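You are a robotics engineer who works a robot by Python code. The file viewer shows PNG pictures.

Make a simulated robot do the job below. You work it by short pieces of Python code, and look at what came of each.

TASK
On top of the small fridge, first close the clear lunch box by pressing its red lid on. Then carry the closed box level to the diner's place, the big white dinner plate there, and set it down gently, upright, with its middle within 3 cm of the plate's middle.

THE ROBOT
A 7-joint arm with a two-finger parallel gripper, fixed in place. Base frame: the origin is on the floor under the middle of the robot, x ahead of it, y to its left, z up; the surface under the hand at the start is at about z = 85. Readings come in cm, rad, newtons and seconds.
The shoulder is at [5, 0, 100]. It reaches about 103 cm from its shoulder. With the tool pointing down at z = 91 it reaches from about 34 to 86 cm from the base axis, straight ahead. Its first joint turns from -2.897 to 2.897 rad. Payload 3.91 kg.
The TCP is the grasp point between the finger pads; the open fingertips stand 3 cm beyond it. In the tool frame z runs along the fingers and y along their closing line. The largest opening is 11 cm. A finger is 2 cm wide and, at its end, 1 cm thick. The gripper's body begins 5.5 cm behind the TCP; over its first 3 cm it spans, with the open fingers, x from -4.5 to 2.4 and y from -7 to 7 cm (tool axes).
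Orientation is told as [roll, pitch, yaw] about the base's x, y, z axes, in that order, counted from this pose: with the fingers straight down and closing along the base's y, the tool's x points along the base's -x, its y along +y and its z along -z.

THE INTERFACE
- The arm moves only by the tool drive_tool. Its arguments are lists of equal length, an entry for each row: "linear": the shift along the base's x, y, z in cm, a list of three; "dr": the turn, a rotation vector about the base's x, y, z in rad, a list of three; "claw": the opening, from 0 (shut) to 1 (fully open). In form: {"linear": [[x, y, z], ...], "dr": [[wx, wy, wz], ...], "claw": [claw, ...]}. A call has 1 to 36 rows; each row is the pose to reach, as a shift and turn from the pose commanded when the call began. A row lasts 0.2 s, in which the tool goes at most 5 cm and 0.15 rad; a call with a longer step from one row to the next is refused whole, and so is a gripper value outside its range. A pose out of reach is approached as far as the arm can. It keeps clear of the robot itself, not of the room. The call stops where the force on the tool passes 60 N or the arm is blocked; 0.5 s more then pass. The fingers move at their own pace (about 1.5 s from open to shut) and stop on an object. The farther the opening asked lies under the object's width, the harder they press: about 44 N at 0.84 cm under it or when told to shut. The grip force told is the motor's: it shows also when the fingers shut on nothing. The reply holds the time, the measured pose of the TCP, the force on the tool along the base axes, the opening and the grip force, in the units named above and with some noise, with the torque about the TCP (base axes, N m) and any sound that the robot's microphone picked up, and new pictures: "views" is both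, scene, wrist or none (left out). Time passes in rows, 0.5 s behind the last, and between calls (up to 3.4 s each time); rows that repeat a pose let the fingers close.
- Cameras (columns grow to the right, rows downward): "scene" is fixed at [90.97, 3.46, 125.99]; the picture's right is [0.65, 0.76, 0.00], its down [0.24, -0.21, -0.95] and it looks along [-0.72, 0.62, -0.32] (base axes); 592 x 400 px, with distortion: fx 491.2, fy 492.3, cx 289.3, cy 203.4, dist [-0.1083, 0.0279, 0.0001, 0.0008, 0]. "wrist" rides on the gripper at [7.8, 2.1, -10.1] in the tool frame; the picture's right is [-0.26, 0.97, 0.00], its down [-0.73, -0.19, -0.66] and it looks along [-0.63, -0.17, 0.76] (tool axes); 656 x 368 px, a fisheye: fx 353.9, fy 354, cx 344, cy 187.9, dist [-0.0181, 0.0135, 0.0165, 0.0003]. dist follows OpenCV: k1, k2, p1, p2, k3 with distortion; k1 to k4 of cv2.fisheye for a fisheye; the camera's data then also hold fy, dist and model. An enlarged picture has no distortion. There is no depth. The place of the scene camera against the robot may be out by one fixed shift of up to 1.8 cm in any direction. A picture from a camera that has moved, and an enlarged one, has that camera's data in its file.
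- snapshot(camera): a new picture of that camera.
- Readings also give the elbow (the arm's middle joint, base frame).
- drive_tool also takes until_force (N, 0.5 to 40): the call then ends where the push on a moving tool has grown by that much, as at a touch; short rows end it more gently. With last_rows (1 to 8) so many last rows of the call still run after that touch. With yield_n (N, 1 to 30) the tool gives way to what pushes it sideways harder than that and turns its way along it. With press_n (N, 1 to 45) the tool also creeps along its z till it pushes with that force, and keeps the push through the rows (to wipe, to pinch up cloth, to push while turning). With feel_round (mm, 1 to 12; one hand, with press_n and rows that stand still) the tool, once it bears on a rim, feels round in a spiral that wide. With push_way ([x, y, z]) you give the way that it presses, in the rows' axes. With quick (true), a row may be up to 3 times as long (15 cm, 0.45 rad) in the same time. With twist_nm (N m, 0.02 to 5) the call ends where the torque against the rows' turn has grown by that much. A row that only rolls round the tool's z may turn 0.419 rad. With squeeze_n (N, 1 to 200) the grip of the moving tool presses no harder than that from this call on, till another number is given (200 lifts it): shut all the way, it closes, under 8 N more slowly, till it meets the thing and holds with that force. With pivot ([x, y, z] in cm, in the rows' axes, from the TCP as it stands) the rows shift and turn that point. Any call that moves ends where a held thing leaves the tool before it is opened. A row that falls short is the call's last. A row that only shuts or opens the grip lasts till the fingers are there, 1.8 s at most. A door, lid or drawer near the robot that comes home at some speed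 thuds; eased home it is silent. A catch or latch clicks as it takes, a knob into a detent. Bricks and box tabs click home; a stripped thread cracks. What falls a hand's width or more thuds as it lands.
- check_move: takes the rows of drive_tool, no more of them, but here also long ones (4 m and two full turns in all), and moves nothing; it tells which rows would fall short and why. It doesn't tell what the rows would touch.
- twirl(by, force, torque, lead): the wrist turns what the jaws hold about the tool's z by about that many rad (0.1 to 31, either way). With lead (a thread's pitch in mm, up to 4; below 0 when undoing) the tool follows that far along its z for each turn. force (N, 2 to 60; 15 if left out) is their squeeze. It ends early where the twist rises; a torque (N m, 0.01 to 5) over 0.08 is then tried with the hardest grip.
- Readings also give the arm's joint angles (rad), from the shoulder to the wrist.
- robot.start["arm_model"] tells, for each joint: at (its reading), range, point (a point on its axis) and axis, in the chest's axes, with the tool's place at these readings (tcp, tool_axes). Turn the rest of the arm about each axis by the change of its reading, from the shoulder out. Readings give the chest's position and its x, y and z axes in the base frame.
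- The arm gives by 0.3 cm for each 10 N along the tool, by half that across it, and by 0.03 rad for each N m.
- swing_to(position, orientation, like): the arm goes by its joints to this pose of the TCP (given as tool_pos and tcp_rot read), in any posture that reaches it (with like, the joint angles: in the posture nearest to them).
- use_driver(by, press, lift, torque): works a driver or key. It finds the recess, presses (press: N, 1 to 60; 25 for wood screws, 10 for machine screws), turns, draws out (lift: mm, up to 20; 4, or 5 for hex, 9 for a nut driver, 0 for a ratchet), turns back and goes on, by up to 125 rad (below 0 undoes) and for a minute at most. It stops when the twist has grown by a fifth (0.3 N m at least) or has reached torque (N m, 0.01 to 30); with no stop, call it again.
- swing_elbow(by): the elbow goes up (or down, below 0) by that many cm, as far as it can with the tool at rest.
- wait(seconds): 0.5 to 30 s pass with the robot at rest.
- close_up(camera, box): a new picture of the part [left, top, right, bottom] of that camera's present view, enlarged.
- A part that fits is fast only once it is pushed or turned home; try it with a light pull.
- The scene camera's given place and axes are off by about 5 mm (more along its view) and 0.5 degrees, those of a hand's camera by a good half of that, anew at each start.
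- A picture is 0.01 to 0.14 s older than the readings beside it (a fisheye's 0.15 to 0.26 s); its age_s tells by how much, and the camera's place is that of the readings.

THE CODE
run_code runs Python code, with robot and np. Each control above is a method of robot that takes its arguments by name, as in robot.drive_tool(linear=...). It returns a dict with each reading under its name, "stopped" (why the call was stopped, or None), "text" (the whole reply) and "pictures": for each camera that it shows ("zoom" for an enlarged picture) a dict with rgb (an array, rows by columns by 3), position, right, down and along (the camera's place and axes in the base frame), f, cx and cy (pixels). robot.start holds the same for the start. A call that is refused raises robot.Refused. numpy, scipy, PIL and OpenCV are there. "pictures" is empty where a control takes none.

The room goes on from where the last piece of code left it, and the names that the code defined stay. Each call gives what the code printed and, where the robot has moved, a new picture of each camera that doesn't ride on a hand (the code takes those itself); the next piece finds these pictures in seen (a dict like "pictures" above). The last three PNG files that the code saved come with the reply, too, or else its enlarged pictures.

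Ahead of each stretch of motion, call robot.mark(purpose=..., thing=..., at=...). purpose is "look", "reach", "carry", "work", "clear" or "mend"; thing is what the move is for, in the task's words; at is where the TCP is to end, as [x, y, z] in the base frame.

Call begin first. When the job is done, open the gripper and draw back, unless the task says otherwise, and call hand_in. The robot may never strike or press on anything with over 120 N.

Request:
begin()

```text
The code runs in /workdir/runs/start0.
time: 0.0
tool_pos: [16.26, 50.8, 115.75]
tcp_rot: [0.0, 0.001, 0.001]
force: [0.3, -0.4, 0.5]
wrist_torque: [-0.02, -0.02, 0.0]
gripper_width: 11.01
grip_force: 0.0
joint angles: [-1.321, 0.195, 0.038, 1.576, -0.007, 1.37, 1.36]
elbow: [7.95, 11.48, 140.64]
chest position: [-0.01, 0.05, 99.98]
chest axes: [[1.0, 0.0004, 0.0], [-0.0004, 1.0, -0.0001], [0.0, 0.0001, 1.0]]
at 0 s; pictures: scene
```

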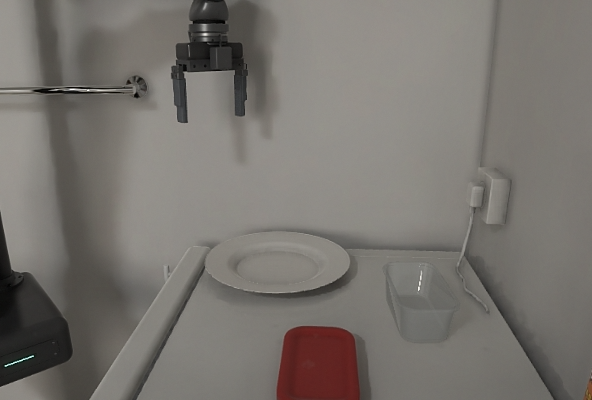

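```python
from PIL import Image
import cv2
print(robot.start.keys())
print(robot.start['text'])
print(robot.start['arm_model'])
for k,v in robot.start['pictures'].items():
    print(k,{a:b for a,b in v.items() if a!='rgb'})
w=robot.snapshot(camera='wrist')
print(w['text'])
W0=w['pictures']['wrist']
print({a:b for a,b in W0.items() if a!='rgb'})
Image.fromarray(W0['rgb']).resize((1312,736),Image.LANCZOS).save('w0.png')
S0=robot.snapshot(camera='scene')['pictures']['scene']
Image.fromarray(S0['rgb']).resize((1184,800),Image.LANCZOS).save('s0.png')
```

```text
dict_keys(['stopped', 'text', 'time', 'tool_pos', 'tcp_rot', 'force', 'wrist_torque', 'gripper_width', 'grip_force', 'joint angles', 'elbow', 'chest position', 'chest axes', 'pictures', 'arm_model'])
time: 0.0
tool_pos: [16.26, 50.8, 115.75]
tcp_rot: [0.0, 0.001, 0.001]
force: [0.3, -0.4, 0.5]
wrist_torque: [-0.02, -0.02, 0.0]
gripper_width: 11.01
grip_force: 0.0
joint angles: [-1.321, 0.195, 0.038, 1.576, -0.007, 1.37, 1.36]
elbow: [7.95, 11.48, 140.64]
chest position: [-0.01, 0.05, 99.98]
chest axes: [[1.0, 0.0004, 0.0], [-0.0004, 1.0, -0.0001], [0.0, 0.0001, 1.0]]
{'at': [-1.32034, 0.196, 0.0384, 1.57586, -0.00768, 1.36973, 1.35926], 'range': [[-2.86234, 2.86234], [-1.46608, 2.05949], [-2.56563, 2.56563], [0.03491, 2.56563], [-2.86234, 2.86234], [-2.00713, 2.00713], [-3.00197, 3.00197]], 'point': [[5.0, -0.01, -17.98], [5.0, -0.01, 0.02], [5.61, 2.37, 12.38], [7.84, 11.71, 40.45], [10.66, 24.74, 41.77], [16.25, 50.8, 36.35], [16.25, 50.8, 29.35]], 'axis': [[0.0, 0.0001, -1.0], [-0.9688, 0.2478, 0.0], [0.0483, 0.1886, 0.9809], [-0.9774, 0.2111, 0.0075], [0.2054, 0.9581, -0.1996], [-0.9778, 0.2096, 0.0], [0.0, 0.0002, -1.0]], 'slides': [False, False, False, False, False, False, False], 'tcp': [16.25, 50.81, 15.85],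 'tool_axes': [[-1.0, -0.0003, 0.0], [-0.0003, 1.0, 0.0002], [0.0, 0.0002, -1.0]]}
scene {'position': array([ 90.97,   3.46, 125.99]), 'right': array([0.6534, 0.757 , 0.    ]), 'down': array([ 0.2404, -0.2075, -0.9482]), 'along': array([-0.7178,  0.6196, -0.3175]), 'f': 491.2, 'cx': 289.3, 'cy': 203.4, 'fy': 492.3, 'dist': array([-1.083e-01,  2.790e-02,  1.000e-04,  8.000e-04,  0.000e+00]), 'model': 'radial', 'age_s': 0.083}
wrist {'position': array([  8.36,  52.92, 125.95]), 'right': array([0.2565, 0.9666, 0.    ]), 'down': array([ 0.7303, -0.1939,  0.6551]), 'along': array([ 0.6331, -0.168 , -0.7555]), 'f': 353.9, 'cx': 344.0, 'cy': 187.9, 'fy': 354.0, 'dist': array([-0.0181,  0.0135,  0.0165,  0.0003]), 'model': 'fisheye', 'age_s': 0.2}
taken
{'position': array([  8.36,  52.92, 125.95]), 'right': array([0.2565, 0.9666, 0.    ]), 'down': array([ 0.7303, -0.1939,  0.6551]), 'along': array([ 0.6331, -0.168 , -0.7555]), 'f': 353.9, 'cx': 344.0, 'cy': 187.9, 'fy': 354.0, 'dist': array([-0.0181,  0.0135,  0.0165,  0.0003]), 'model': 'fisheye', 'age_s': 0.2}
at 0 s; pictures: w0.png, s0.png
```

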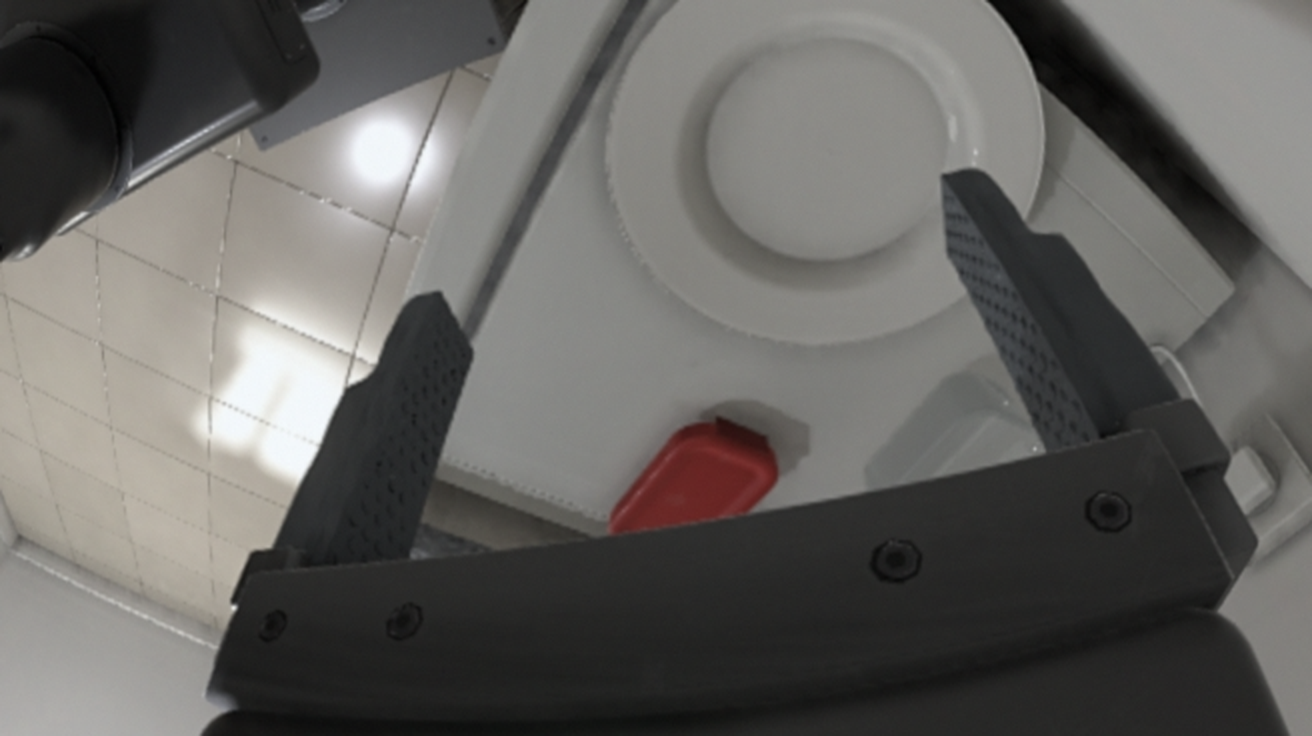

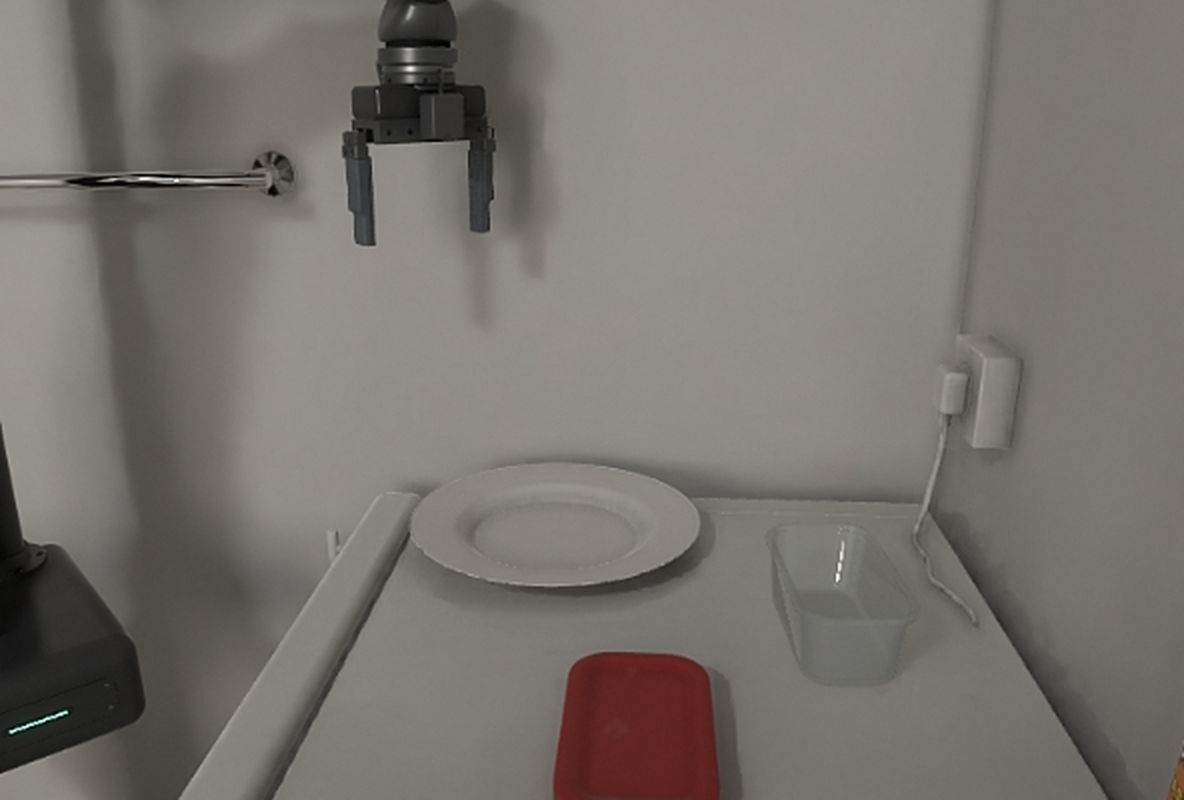

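```python
def zoom(cam,box,name=None):
    r=robot.close_up(camera=cam,box=box)
    p=r['pictures']['zoom']
    if name: Image.fromarray(p['rgb']).save(name)
    return p
Zl=zoom('scene',[260,310,380,400],'zl.png')
Zb=zoom('scene',[365,250,485,350],'zb.png')
Zw=zoom('wrist',[290,185,420,280],'zw.png')
for p in (Zl,Zb,Zw): print(p['rgb'].shape,{a:b for a,b in p.items() if a!='rgb'})
```

```text
(399, 592, 3) {'position': array([ 90.97,   3.46, 125.99]), 'right': array([0.6534, 0.757 , 0.    ]), 'down': array([ 0.2404, -0.2075, -0.9482]), 'along': array([-0.7178,  0.6196, -0.3175]), 'f': 2101.6, 'cx': 162.1, 'cy': -457.6, 'age_s': 0.083}
(399, 592, 3) {'position': array([ 90.97,   3.46, 125.99]), 'right': array([0.6534, 0.757 , 0.    ]), 'down': array([ 0.2404, -0.2075, -0.9482]), 'along': array([-0.7178,  0.6196, -0.3175]), 'f': 1894.2, 'cx': -237.6, 'cy': -180.0, 'age_s': 0.083}
(656, 656, 3) {'position': array([  8.36,  52.92, 125.95]), 'right': array([0.2565, 0.9666, 0.    ]), 'down': array([ 0.7303, -0.1939,  0.6551]), 'along': array([ 0.6331, -0.168 , -0.7555]), 'f': 1719.3, 'cx': 271.0, 'cy': 102.0, 'age_s': 0.2}
at 0 s; pictures: zl.png, zb.png, zw.png
```

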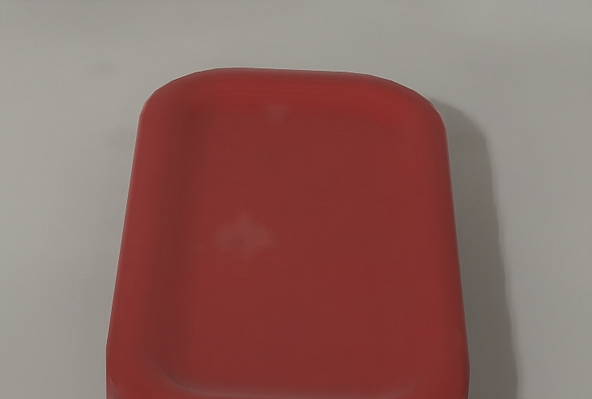

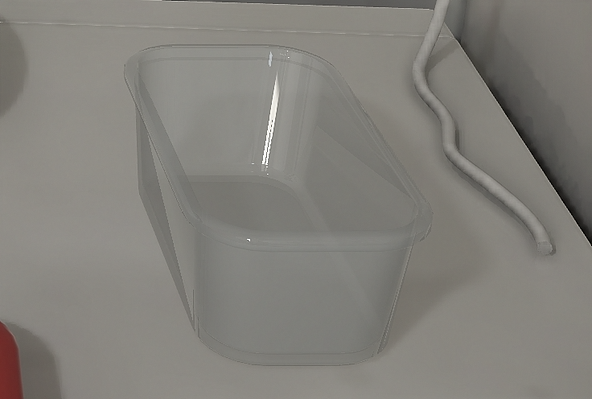

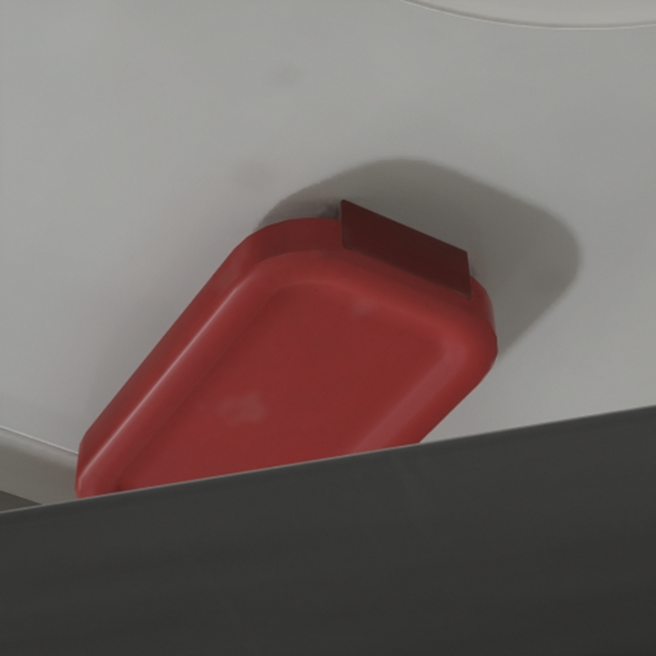

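```python
def ray(p,u,v):
    m=p.get('model')
    fx=p['f'];fy=p.get('fy',fx)
    K=np.array([[fx,0,p['cx']],[0,fy,p['cy']],[0,0,1.]])
    pt=np.array([[[u,v]]],float)
    if m=='fisheye': x,y=cv2.fisheye.undistortPoints(pt,K,np.array(p['dist'],float))[0,0]
    elif m=='radial': x,y=cv2.undistortPoints(pt,K,np.array(p['dist'],float))[0,0]
    else: x,y=(u-p['cx'])/fx,(v-p['cy'])/fy
    d=x*np.array(p['right'])+y*np.array(p['down'])+np.array(p['along'])
    return np.array(p['position'],float),d/np.linalg.norm(d)
def onz(p,u,v,z):
    o,d=ray(p,u,v); return o+d*(z-o[2])/d[2]
def proj(p,P):
    P=np.atleast_2d(np.array(P,float))-p['position']
    c=np.stack([P@p['right'],P@p['down'],P@p['along']],1)
    fx=p['f'];fy=p.get('fy',fx);m=p.get('model')
    K=np.array([[fx,0,p['cx']],[0,fy,p['cy']],[0,0,1.]])
    if m=='fisheye': return cv2.fisheye.projectPoints(c[:,None,:],np.zeros(3),np.zeros(3),K,np.array(p['dist'],float))[0][:,0]
    if m=='radial': return cv2.projectPoints(c,np.zeros(3),np.zeros(3),K,np.array(p['dist'],float))[0][:,0]
    return np.stack([fx*c[:,0]/c[:,2]+p['cx'],fy*c[:,1]/c[:,2]+p['cy']],1)
def tri(*obs):
    A=np.zeros((3,3));b=np.zeros(3);rs=[]
    for p,u,v in obs:
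        o,d=ray(p,u,v);M=np.eye(3)-np.outer(d,d);A+=M;b+=M@o;rs.append((o,M))
    X=np.linalg.solve(A,b)
    return X,[round(float(np.linalg.norm(M@(X-o))),2) for o,M in rs]
np.set_printoptions(precision=2,suppress=True)
Zw2=zoom('wrist',[335,195,395,245],'zw2.png')
Zw3=zoom('wrist',[420,165,540,255],'zw3.png')
Zp=zoom('scene',[195,215,360,305],'zp.png')
for z in (85,87,88):
    print(z,'lid',[onz(Zl,*q,z) for q in [(140,110),(445,125),(107,370),(468,370),(290,70)]])
    print(' wrist',[onz(Zw,*q,z) for q in [(342,200),(467,252),(343,247),(471,296),(80,450),(235,255),(497,350)]])
print('box',[onz(Zb,*q,85) for q in [(200,345),(380,355),(140,195),(290,365)]])
for z in (90,91,92): print('box rim',z,[onz(Zb,*q,z) for q in [(125,70),(330,65),(190,225),(432,220),(310,245),(220,45)]])
```

```text
85 lid [array([43.82, 43.16, 85.  ]), array([51.19, 50.36, 85.  ]), array([52.98, 34.19, 85.  ]), array([59.64, 41.91, 85.  ]), array([45.4 , 48.73, 85.  ])]
 wrist [array([47.44, 44.99, 85.  ]), array([50.93, 48.54, 85.  ]), array([49.61, 44.51, 85.  ]), array([53.14, 48.27, 85.  ]), array([57.82, 32.24, 85.  ]), array([49.05, 40.85, 85.  ]), array([56.2 , 48.65, 85.  ])]
87 lid [array([46.12, 41.23, 87.  ]), array([53.13, 48.07, 87.  ]), array([54.84, 32.7 , 87.  ]), array([61.17, 40.03, 87.  ]), array([47.62, 46.52, 87.  ])]
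 wrist [array([45.53, 45.37, 87.  ]), array([48.86, 48.75, 87.  ]), array([47.6 , 44.92, 87.  ]), array([50.95, 48.49, 87.  ]), array([55.41, 33.25, 87.  ]), array([47.06, 41.44, 87.  ]), array([53.86, 48.86, 87.  ])]
88 lid [array([47.27, 40.26, 88.  ]), array([54.1 , 46.92, 88.  ]), array([55.76, 31.95, 88.  ]), array([61.94, 39.1 , 88.  ]), array([48.73, 45.42, 88.  ])]
 wrist [array([44.57, 45.57, 88.  ]), array([47.82, 48.86, 88.  ]), array([46.59, 45.12, 88.  ]), array([49.86, 48.61, 88.  ]), array([54.2 , 33.75, 88.  ]), array([46.07, 41.73, 88.  ]), array([52.69, 48.96, 88.  ])]
box [array([55.64, 55.52, 85.  ]), array([60.38, 60.03, 85.  ]), array([47.16, 62.64, 85.  ]), array([58.57, 56.98, 85.  ])]
box rim 90 [array([45.36, 63.39, 90.  ]), array([50.83, 70.48, 90.  ]), array([55.07, 55.08, 90.  ]), array([60.66, 62.09, 90.  ]), array([58.73, 57.21, 90.  ]), array([46.51, 68.54, 90.  ])]
box rim 91 [array([46.62, 61.73, 91.  ]), array([51.94, 68.62, 91.  ]), array([56.07, 53.64, 91.  ]), array([61.5 , 60.46, 91.  ]), array([59.63, 55.72, 91.  ]), array([47.74, 66.73, 91.  ])]
box rim 92 [array([47.89, 60.06, 92.  ]), array([53.06, 66.75, 92.  ]), array([57.07, 52.21, 92.  ]), array([62.34, 58.83, 92.  ]), array([60.52, 54.22, 92.  ]), array([48.98, 64.93, 92.  ])]
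at 0 s; pictures: zw2.png, zw3.png, zp.png
```

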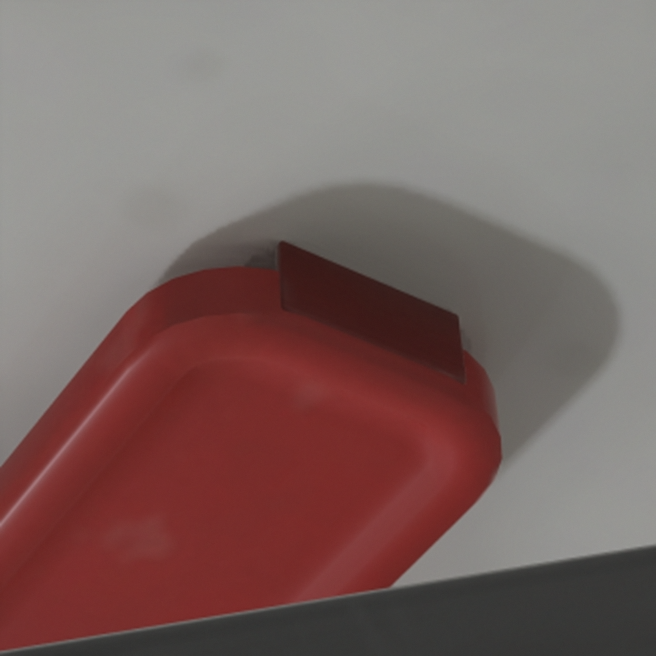

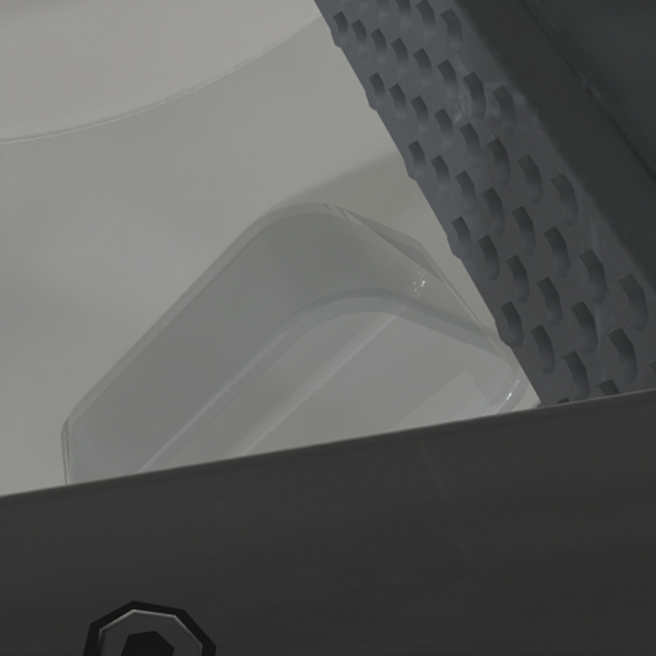

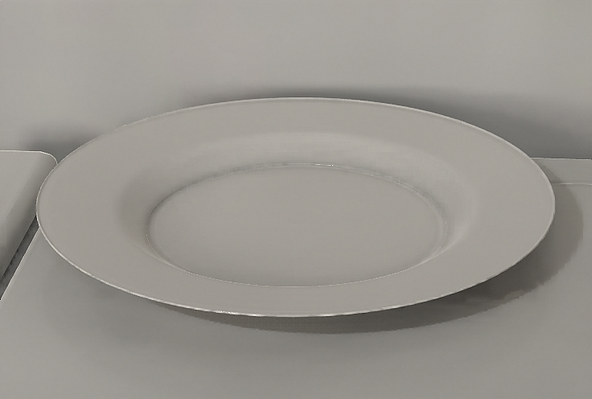

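```python
from scipy.optimize import least_squares
Zwp=zoom('wrist',[295,0,530,185],'zwp.png')
Zg=zoom('scene',[160,55,265,130],'zg.png')
print(Zwp['f'],Zwp['cx'],Zwp['cy'])
tp=np.array([16.26,50.8,115.75])
print(proj(Zg,[tp+[a,b,-3] for b in(-6.5,-5.5,5.5,6.5) for a in(-1,1)]))
def ortho(p,z,c,half,ang=0,res=40):
    n=[int(2*h*res) for h in half]
    a=(np.arange(n[0])+.5)/res-half[0]; b=(np.arange(n[1])+.5)/res-half[1]
    A,B=np.meshgrid(a,-b)
    ca,sa=np.cos(ang),np.sin(ang)
    P=np.stack([c[0]+ca*A-sa*B,c[1]+sa*A+ca*B,np.full_like(A,z)],-1).reshape(-1,3)
    uv=proj(p,P).reshape(n[1],n[0],2).astype(np.float32)
    return cv2.remap(p['rgb'],uv[...,0],uv[...,1],cv2.INTER_CUBIC)
o1=ortho(S0,85,(42,55),(35,35),0,8);o2=ortho(W0,85,(42,55),(35,35),0,8)
Image.fromarray(np.hstack([o1,o2])).save('o.png')
```

```text
810.3 125.4 598.9
[[137.66 350.99]
 [168.09 358.34]
 [164.5  347.89]
 [195.17 355.14]
 [435.68 316.6 ]
 [468.36 322.8 ]
 [458.34 313.99]
 [491.15 320.1 ]]
at 0 s; pictures: zwp.png, zg.png, o.png
```

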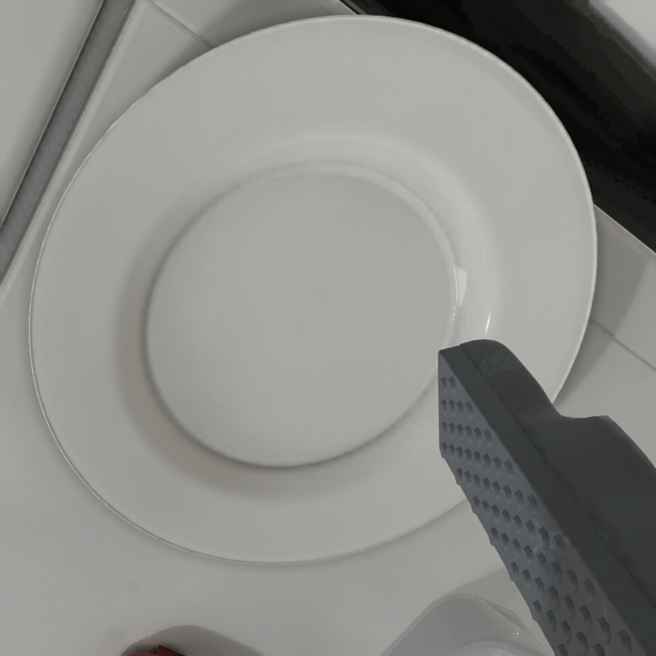

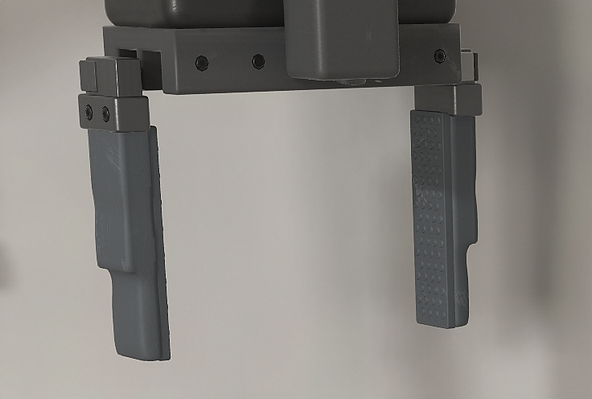

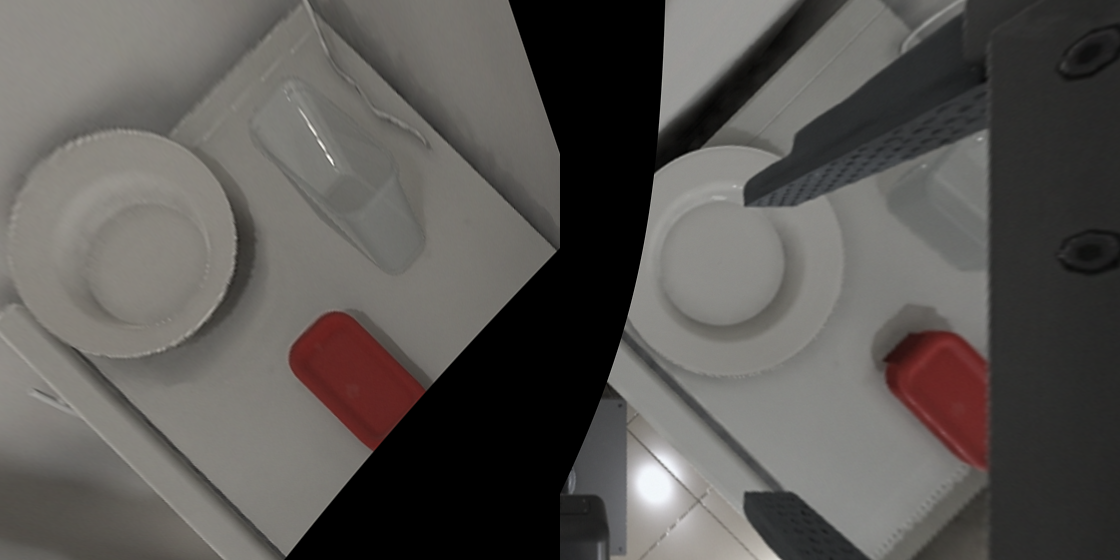

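```python
def circ(P):
    P=np.array(P)[:,:2]
    A=np.c_[2*P,np.ones(len(P))];s=np.linalg.lstsq(A,(P**2).sum(1),rcond=None)[0]
    r=np.sqrt(s[2]+s[0]**2+s[1]**2);return s[:2],round(r,2),np.std(np.linalg.norm(P-s[:2],axis=1)).round(2)
rimW=[(29,330),(345,15),(597,250),(280,564),(210,50),(100,140),(500,65),(570,160),(85,483),(570,365),(170,542),(420,528)]
rimS=[(36,212),(555,205),(300,97),(310,317),(120,127),(480,130),(120,287),(480,283)]
wellW=[(146,330),(280,466),(453,280),(330,171),(200,430),(380,432),(200,220)]
wellS=[(149,228),(443,222),(297,167),(297,287)]
for z in (85,86,87,87.5,88): print(z,circ([onz(Zwp,*q,z) for q in rimW]),circ([onz(Zp,*q,z) for q in rimS]))
for z in (85,85.5,86): print('well',z,circ([onz(Zwp,*q,z) for q in wellW]),circ([onz(Zp,*q,z) for q in wellS]))
print(Zg['f'])
print('spots on lid',tri((Zl,243,238),(Zw2,140,538)),tri((Zl,277,112),(Zw2,308,392)))
print('spot on top',tri((Zl,103,68),(Zw2,200,63)))
```

```text
85 (array([28.31, 57.34]), np.float64(14.4), np.float64(0.12)) (array([22.51, 59.43]), np.float64(14.14), np.float64(0.11))
86 (array([27.82, 57.24]), np.float64(14.05), np.float64(0.11)) (array([24.18, 58.07]), np.float64(13.8), np.float64(0.11))
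87 (array([27.33, 57.13]), np.float64(13.7), np.float64(0.11)) (array([25.85, 56.7 ]), np.float64(13.45), np.float64(0.11))
87.5 (array([27.09, 57.07]), np.float64(13.52), np.float64(0.11)) (array([26.68, 56.02]), np.float64(13.28), np.float64(0.11))
88 (array([26.84, 57.02]), np.float64(13.35), np.float64(0.11)) (array([27.52, 55.34]), np.float64(13.11), np.float64(0.11))
well 85 (array([27.34, 57.27]), np.float64(7.8), np.float64(0.18)) (array([25.53, 56.98]), np.float64(7.53), np.float64(0.29))
well 85.5 (array([27.11, 57.22]), np.float64(7.71), np.float64(0.18)) (array([26.33, 56.32]), np.float64(7.44), np.float64(0.29))
well 86 (array([26.87, 57.17]), np.float64(7.61), np.float64(0.18)) (array([27.13, 55.67]), np.float64(7.35), np.float64(0.29))
2535.7
spots on lid (array([53.66, 39.41, 87.46]), [0.5, 0.5]) (array([49.61, 44.6 , 87.43]), [0.47, 0.47])
spot on top (array([41.27, 44.2 , 85.13]), [0.46, 0.46])
at 0 s; pictures: none, as the robot has not moved
```

```python
from scipy.spatial.transform import Rotation as Rot
R0=np.diag([-1.,1,-1])
def Rz(a): return Rot.from_rotvec([0,0,a]).as_matrix()
def simcam(pos,yaw):
    p=dict(W0);R=Rz(yaw)
    p['position']=np.array(pos)+R@(W0['position']-tp)
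    for k in('right','down','along'):p[k]=R@W0[k]
    return p
def rrect(c,ang,L,Wd,r,z,n=8,m=8):
    pts=[]
    cs=[(L/2-r,Wd/2-r),(-L/2+r,Wd/2-r),(-L/2+r,-Wd/2+r),(L/2-r,-Wd/2+r)]
    for i,(a,b) in enumerate(cs):
        th=np.linspace(i*np.pi/2,(i+1)*np.pi/2,n)
        arc=np.c_[a+r*np.cos(th),b+r*np.sin(th)];pts+=list(arc)
        a2,b2=cs[(i+1)%4];e=np.array([a2+r*np.cos(th[-1]),b2+r*np.sin(th[-1])])
        pts+=[arc[-1]+(e-arc[-1])*k/(m+1) for k in range(1,m+1)]
    pts=np.array(pts)@Rz(ang)[:2,:2].T+np.array(c[:2])
    return np.c_[pts,np.full(len(pts),z)]
def draw(p,curves,scale=1,img=None):
    im=(p['rgb'] if img is None else img).copy()
    if scale!=1: im=cv2.resize(im,None,fx=scale,fy=scale,interpolation=cv2.INTER_CUBIC)
    cols=[(0,255,0),(0,128,255),(255,255,0),(255,0,255),(0,255,255)]
    for i,c in enumerate(curves):
        uv=(proj(p,c)+.5)*scale-.5
        cv2.polylines(im,[np.round(uv*16).astype(np.int32)],True,cols[i%5],1,cv2.LINE_AA,4)
    return im
cur=[rrect((54.7,39.8),-.785,17.5,9.6,2.5,87.5),rrect((54.5,61.8),-.72,17,9.3,2.5,91),rrect((54.5,61.8),-.72,14,7.3,2,85)]
ims=[]
for pos,yaw in [((38,52,111),-.1),((42,51,109),-.15),((44,51,109),-.05),((40,50,110),-.35),((49,45.5,103),-.785),((52,42.5,98),-.785)]:
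    ims.append(draw(simcam(pos,yaw),cur))
Image.fromarray(np.vstack([np.hstack(ims[i:i+2]) for i in(0,2,4)])).save('sim.png')
print(robot.check_move(linear=[[26,0,-7],[33,-5,-13],[38.4,-11,-27]],dr=[[0,0,-.15],[0,0,-.785],[0,0,-.785]],claw=[1,1,1])['text'])
```

```text
every row is in reach
at 0 s; pictures: scene, sim.png
```

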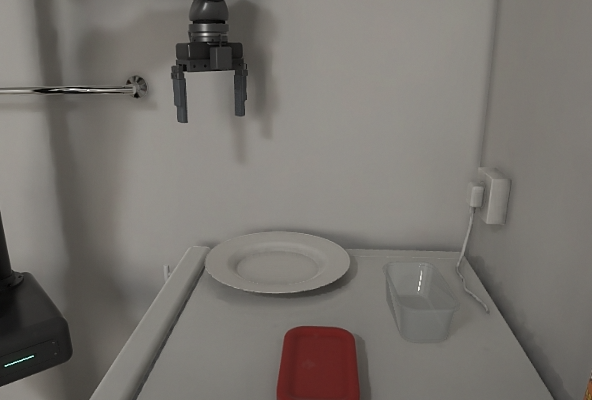

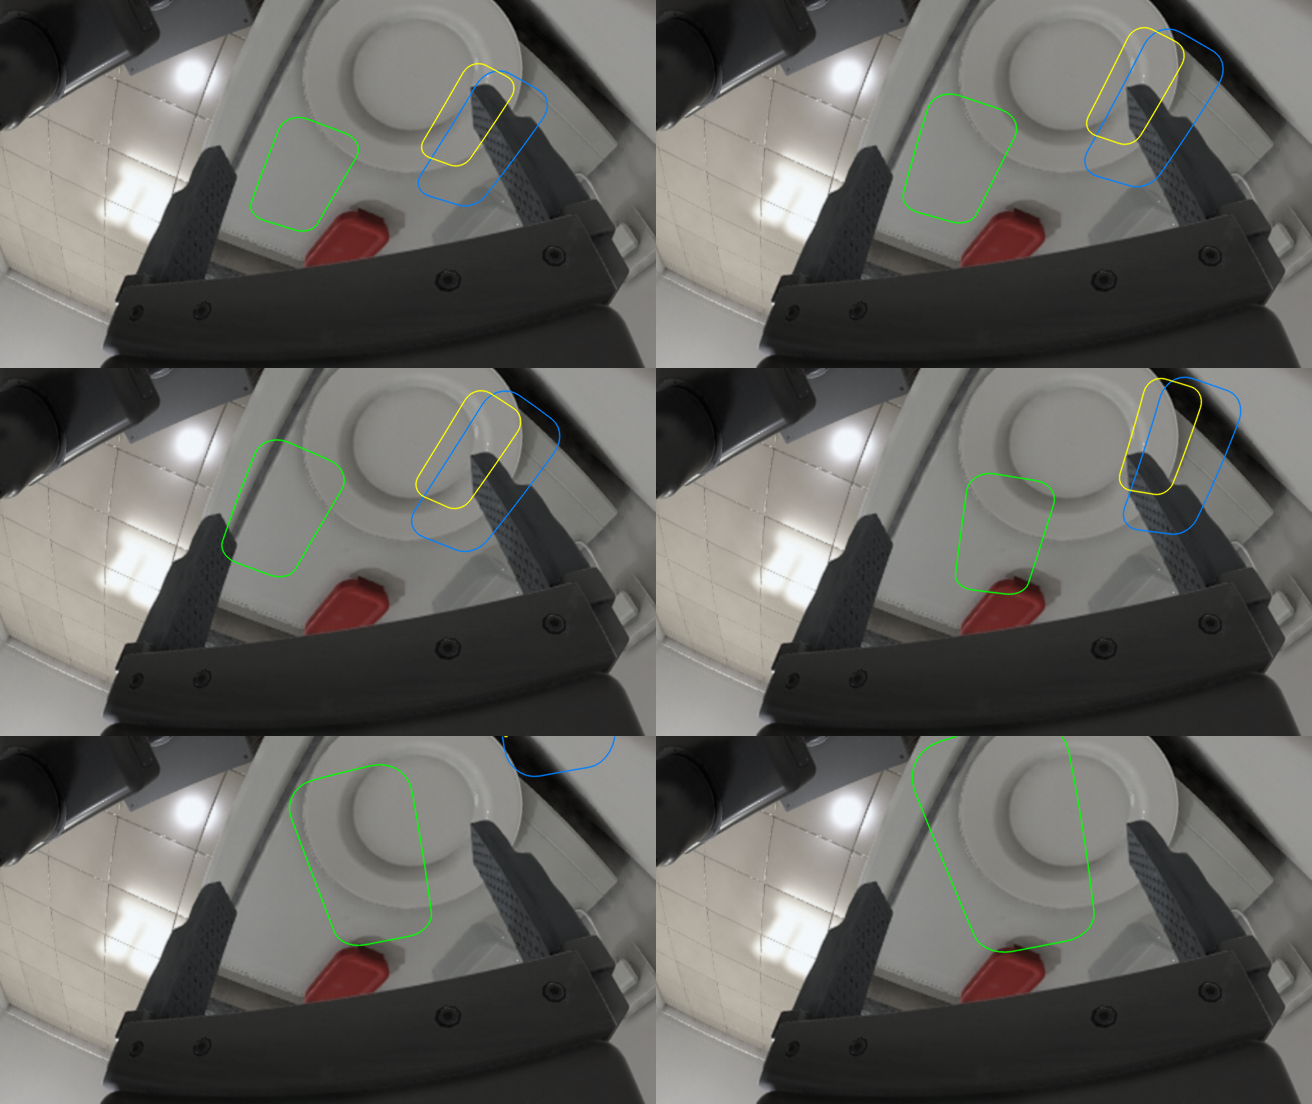

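```python
cmd={'p':np.array([16.25,50.8,115.8]),'R':np.eye(3),'claw':1.0}
def rows_to(pts,yaw=None,claw=None,vmax=3.6,wmax=.11,n=None,R=None,hold=0):
    from scipy.interpolate import make_interp_spline
    pts=np.atleast_2d(np.array(pts,float));P=np.vstack([cmd['p'],pts])
    # Bezier through control points
    from math import comb
    t=np.linspace(0,1,400);k=len(P)-1
    C=sum(comb(k,i)*(t**i*(1-t)**(k-i))[:,None]*P[i] for i in range(k+1))
    s=np.r_[0,np.cumsum(np.linalg.norm(np.diff(C,axis=0),axis=1))]
    Rt=R if R is not None else (cmd['R'] if yaw is None else Rz(yaw))
    rv=Rot.from_matrix(Rt@cmd['R'].T).as_rotvec()
    if n is None: n=int(max(2,np.ceil(1.5*s[-1]/vmax),np.ceil(1.5*np.linalg.norm(rv)/wmax)))
    u=np.arange(1,n+1)/n;u=u*u*(3-2*u);u=np.r_[u,np.ones(hold)]
    lin=np.stack([np.interp(u*s[-1],s,C[:,j]) for j in range(3)],1)-cmd['p']
    c=cmd['claw'] if claw is None else claw
    return dict(linear=lin.tolist(),dr=(u[:,None]*rv).tolist(),claw=[float(c)]*len(u)),P[-1],Rt,c
def go(pts,yaw=None,claw=None,vmax=3.6,wmax=.11,n=None,R=None,hold=0,**kw):
    rows,p,Rt,c=rows_to(pts,yaw,claw,vmax,wmax,n,R,hold)
    r=robot.drive_tool(**rows,**kw)
    cmd.update(p=p,R=Rt,claw=c)
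    if r['stopped']: cmd['p']=np.array(r['tool_pos'],float)
    print(r['text']);return r
robot.mark(purpose='reach',thing='red lid',at=[54.7,39.8,88.6])
r=go([44,51,109],yaw=-.1)
W1=robot.snapshot(camera='wrist')['pictures']['wrist'];r1=r
Image.fromarray(draw(W1,cur,2)).save('w1.png')
Z1b=zoom('wrist',[400,15,570,190],'z1b.png')
Z1l=zoom('wrist',[205,60,365,220],'z1l.png')
```

```text
time: 2.8
tool_pos: [43.96, 50.86, 108.89]
tcp_rot: [-0.001, 0.002, -0.097]
force: [-0.4, -0.6, -1.4]
wrist_torque: [-0.03, -0.01, -0.01]
gripper_width: 11.01
grip_force: 0.0
joint angles: [-0.963, 0.52, -0.072, 1.274, 0.037, 1.351, 0.99]
elbow: [19.08, 19.75, 134.54]
joints allow a turn about the tool's z of: [2.269, -4.538]
chest position: [-0.01, 0.05, 99.98]
chest axes: [[1.0, 0.0004, -0.0001], [-0.0004, 1.0, -0.0001], [0.0001, 0.0001, 1.0]]
at 3 s; pictures: scene, w1.png, z1b.png, z1l.png
```

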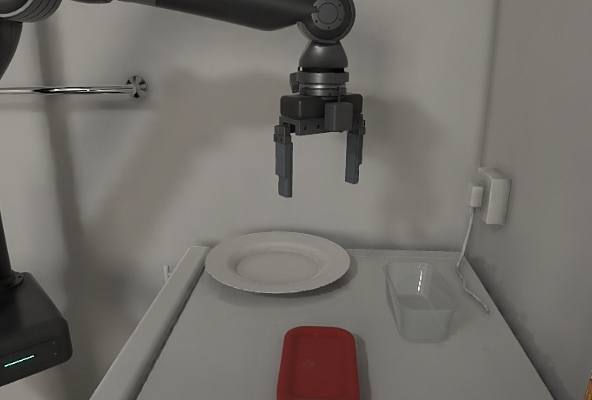

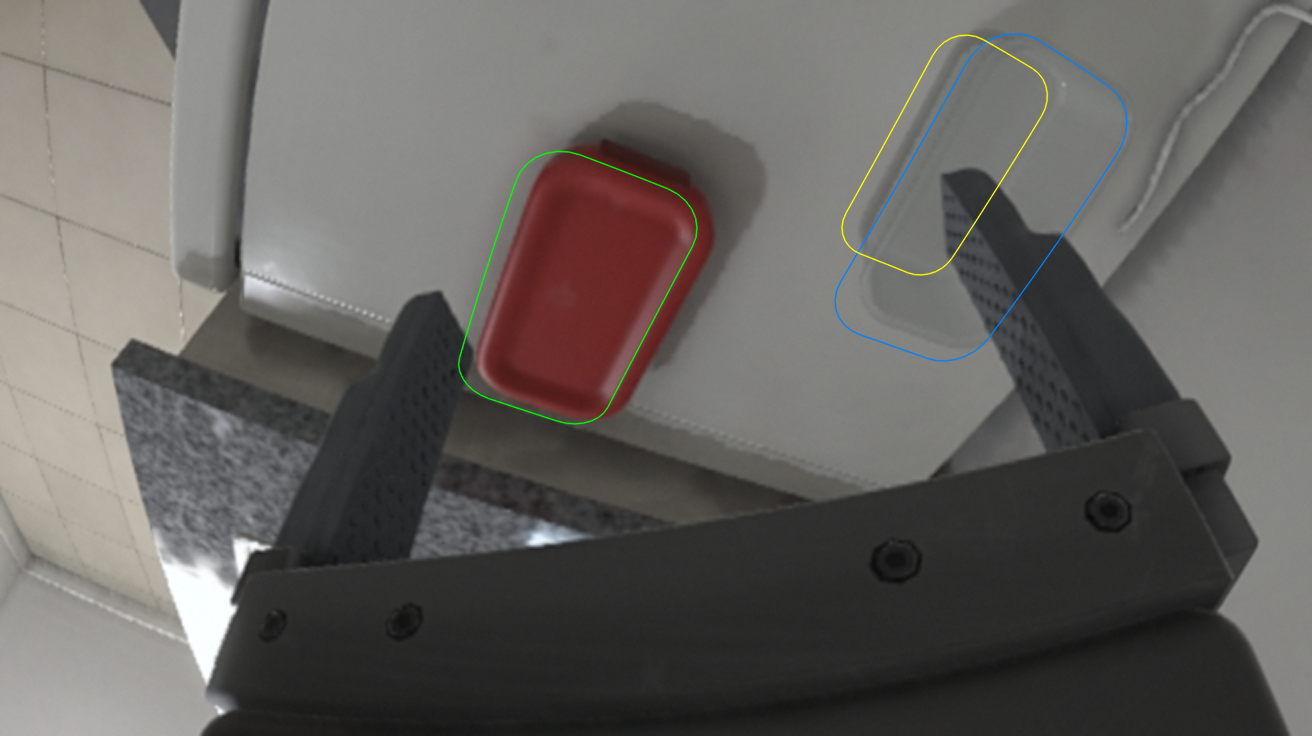

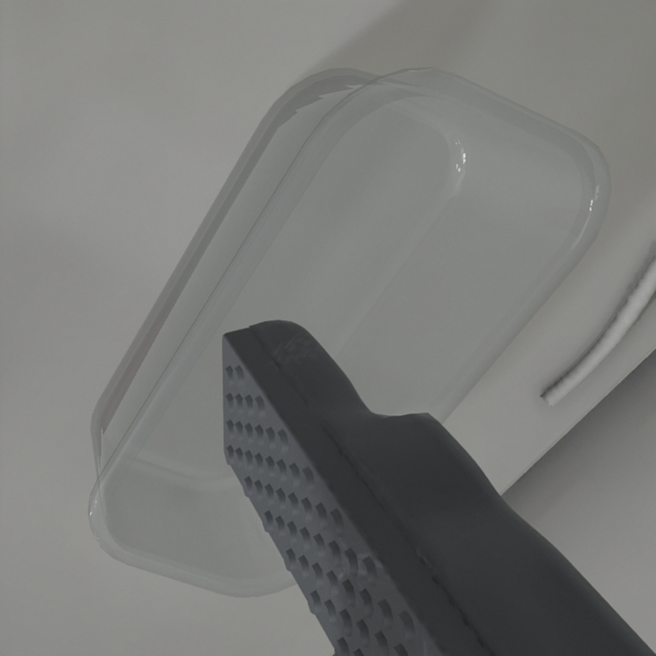

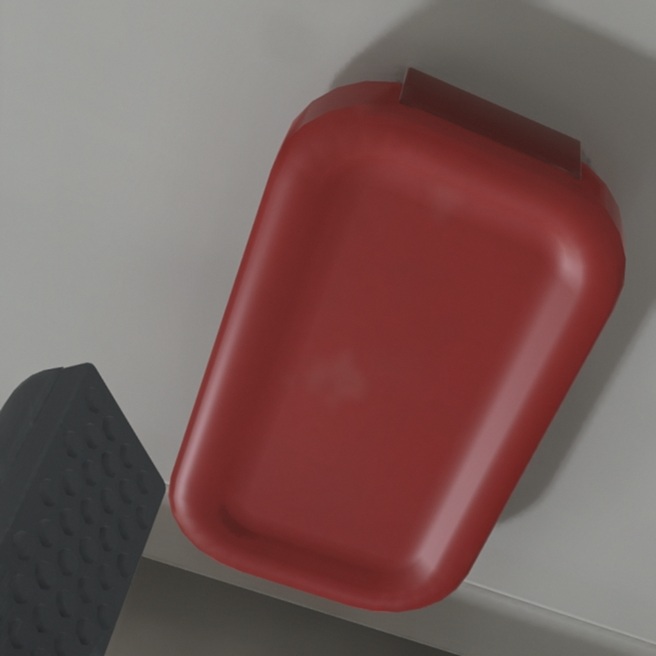

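```python
def enh(im,lo=None,hi=None):
    g=im.astype(float).mean(2)
    lo=np.percentile(g[g>85],1) if lo is None else lo;hi=np.percentile(g,99) if hi is None else hi
    return np.repeat(np.clip((g-lo)/(hi-lo)*255,0,255).astype(np.uint8)[...,None],3,2)
Z1b1=zoom('wrist',[465,10,570,100])
Z1b2=zoom('wrist',[415,95,505,185])
Z1t=zoom('wrist',[290,55,360,115])
Zb2=zoom('scene',[378,256,468,348])
Image.fromarray(cv2.resize(enh(Z1b['rgb']),None,fx=2,fy=2,interpolation=cv2.INTER_CUBIC)).save('a.png')
Image.fromarray(np.hstack([enh(Z1b1['rgb']),enh(Z1b2['rgb'])])).save('b.png')
Image.fromarray(cv2.resize(enh(Zb2['rgb']),None,fx=2,fy=2,interpolation=cv2.INTER_CUBIC)).save('c.png')
print('tab bottom L',tri((Zw2,280,241),(Z1l,409,68)))
print('tab bottom R',tri((Zw2,458,316),(Z1l,580,141)))
print('tab top L',tri((Zw2,283,308),(Z1l,402,100)))
print('tab top R',tri((Zw2,464,381),(Z1l,581,178)))
print('spot',tri((Zw2,140,538),(Z1l,337,380)),tri((Zw2,308,392),(Z1l,445,199)))
print('table spot',tri((Zw2,200,63),(W1,261.5,22)),tri((Zw2,156,206),(W1,273,64)))
```

```text
tab bottom L (array([47.46, 45.02, 84.92]), [0.06, 0.06])
tab bottom R (array([50.87, 48.58, 85.04]), [0.05, 0.05])
tab top L (array([47.43, 45.06, 87.11]), [0.09, 0.09])
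tab top R (array([51.01, 48.54, 87.  ]), [0.07, 0.07])
spot (array([54.41, 39.71, 87.16]), [0.03, 0.03]) (array([50.25, 44.98, 87.16]), [0.08, 0.08])
table spot (array([40.9 , 44.34, 86.18]), [0.44, 0.44]) (array([45.82, 42.47, 84.71]), [0.06, 0.06])
at 3 s; pictures: a.png, b.png, c.png
```

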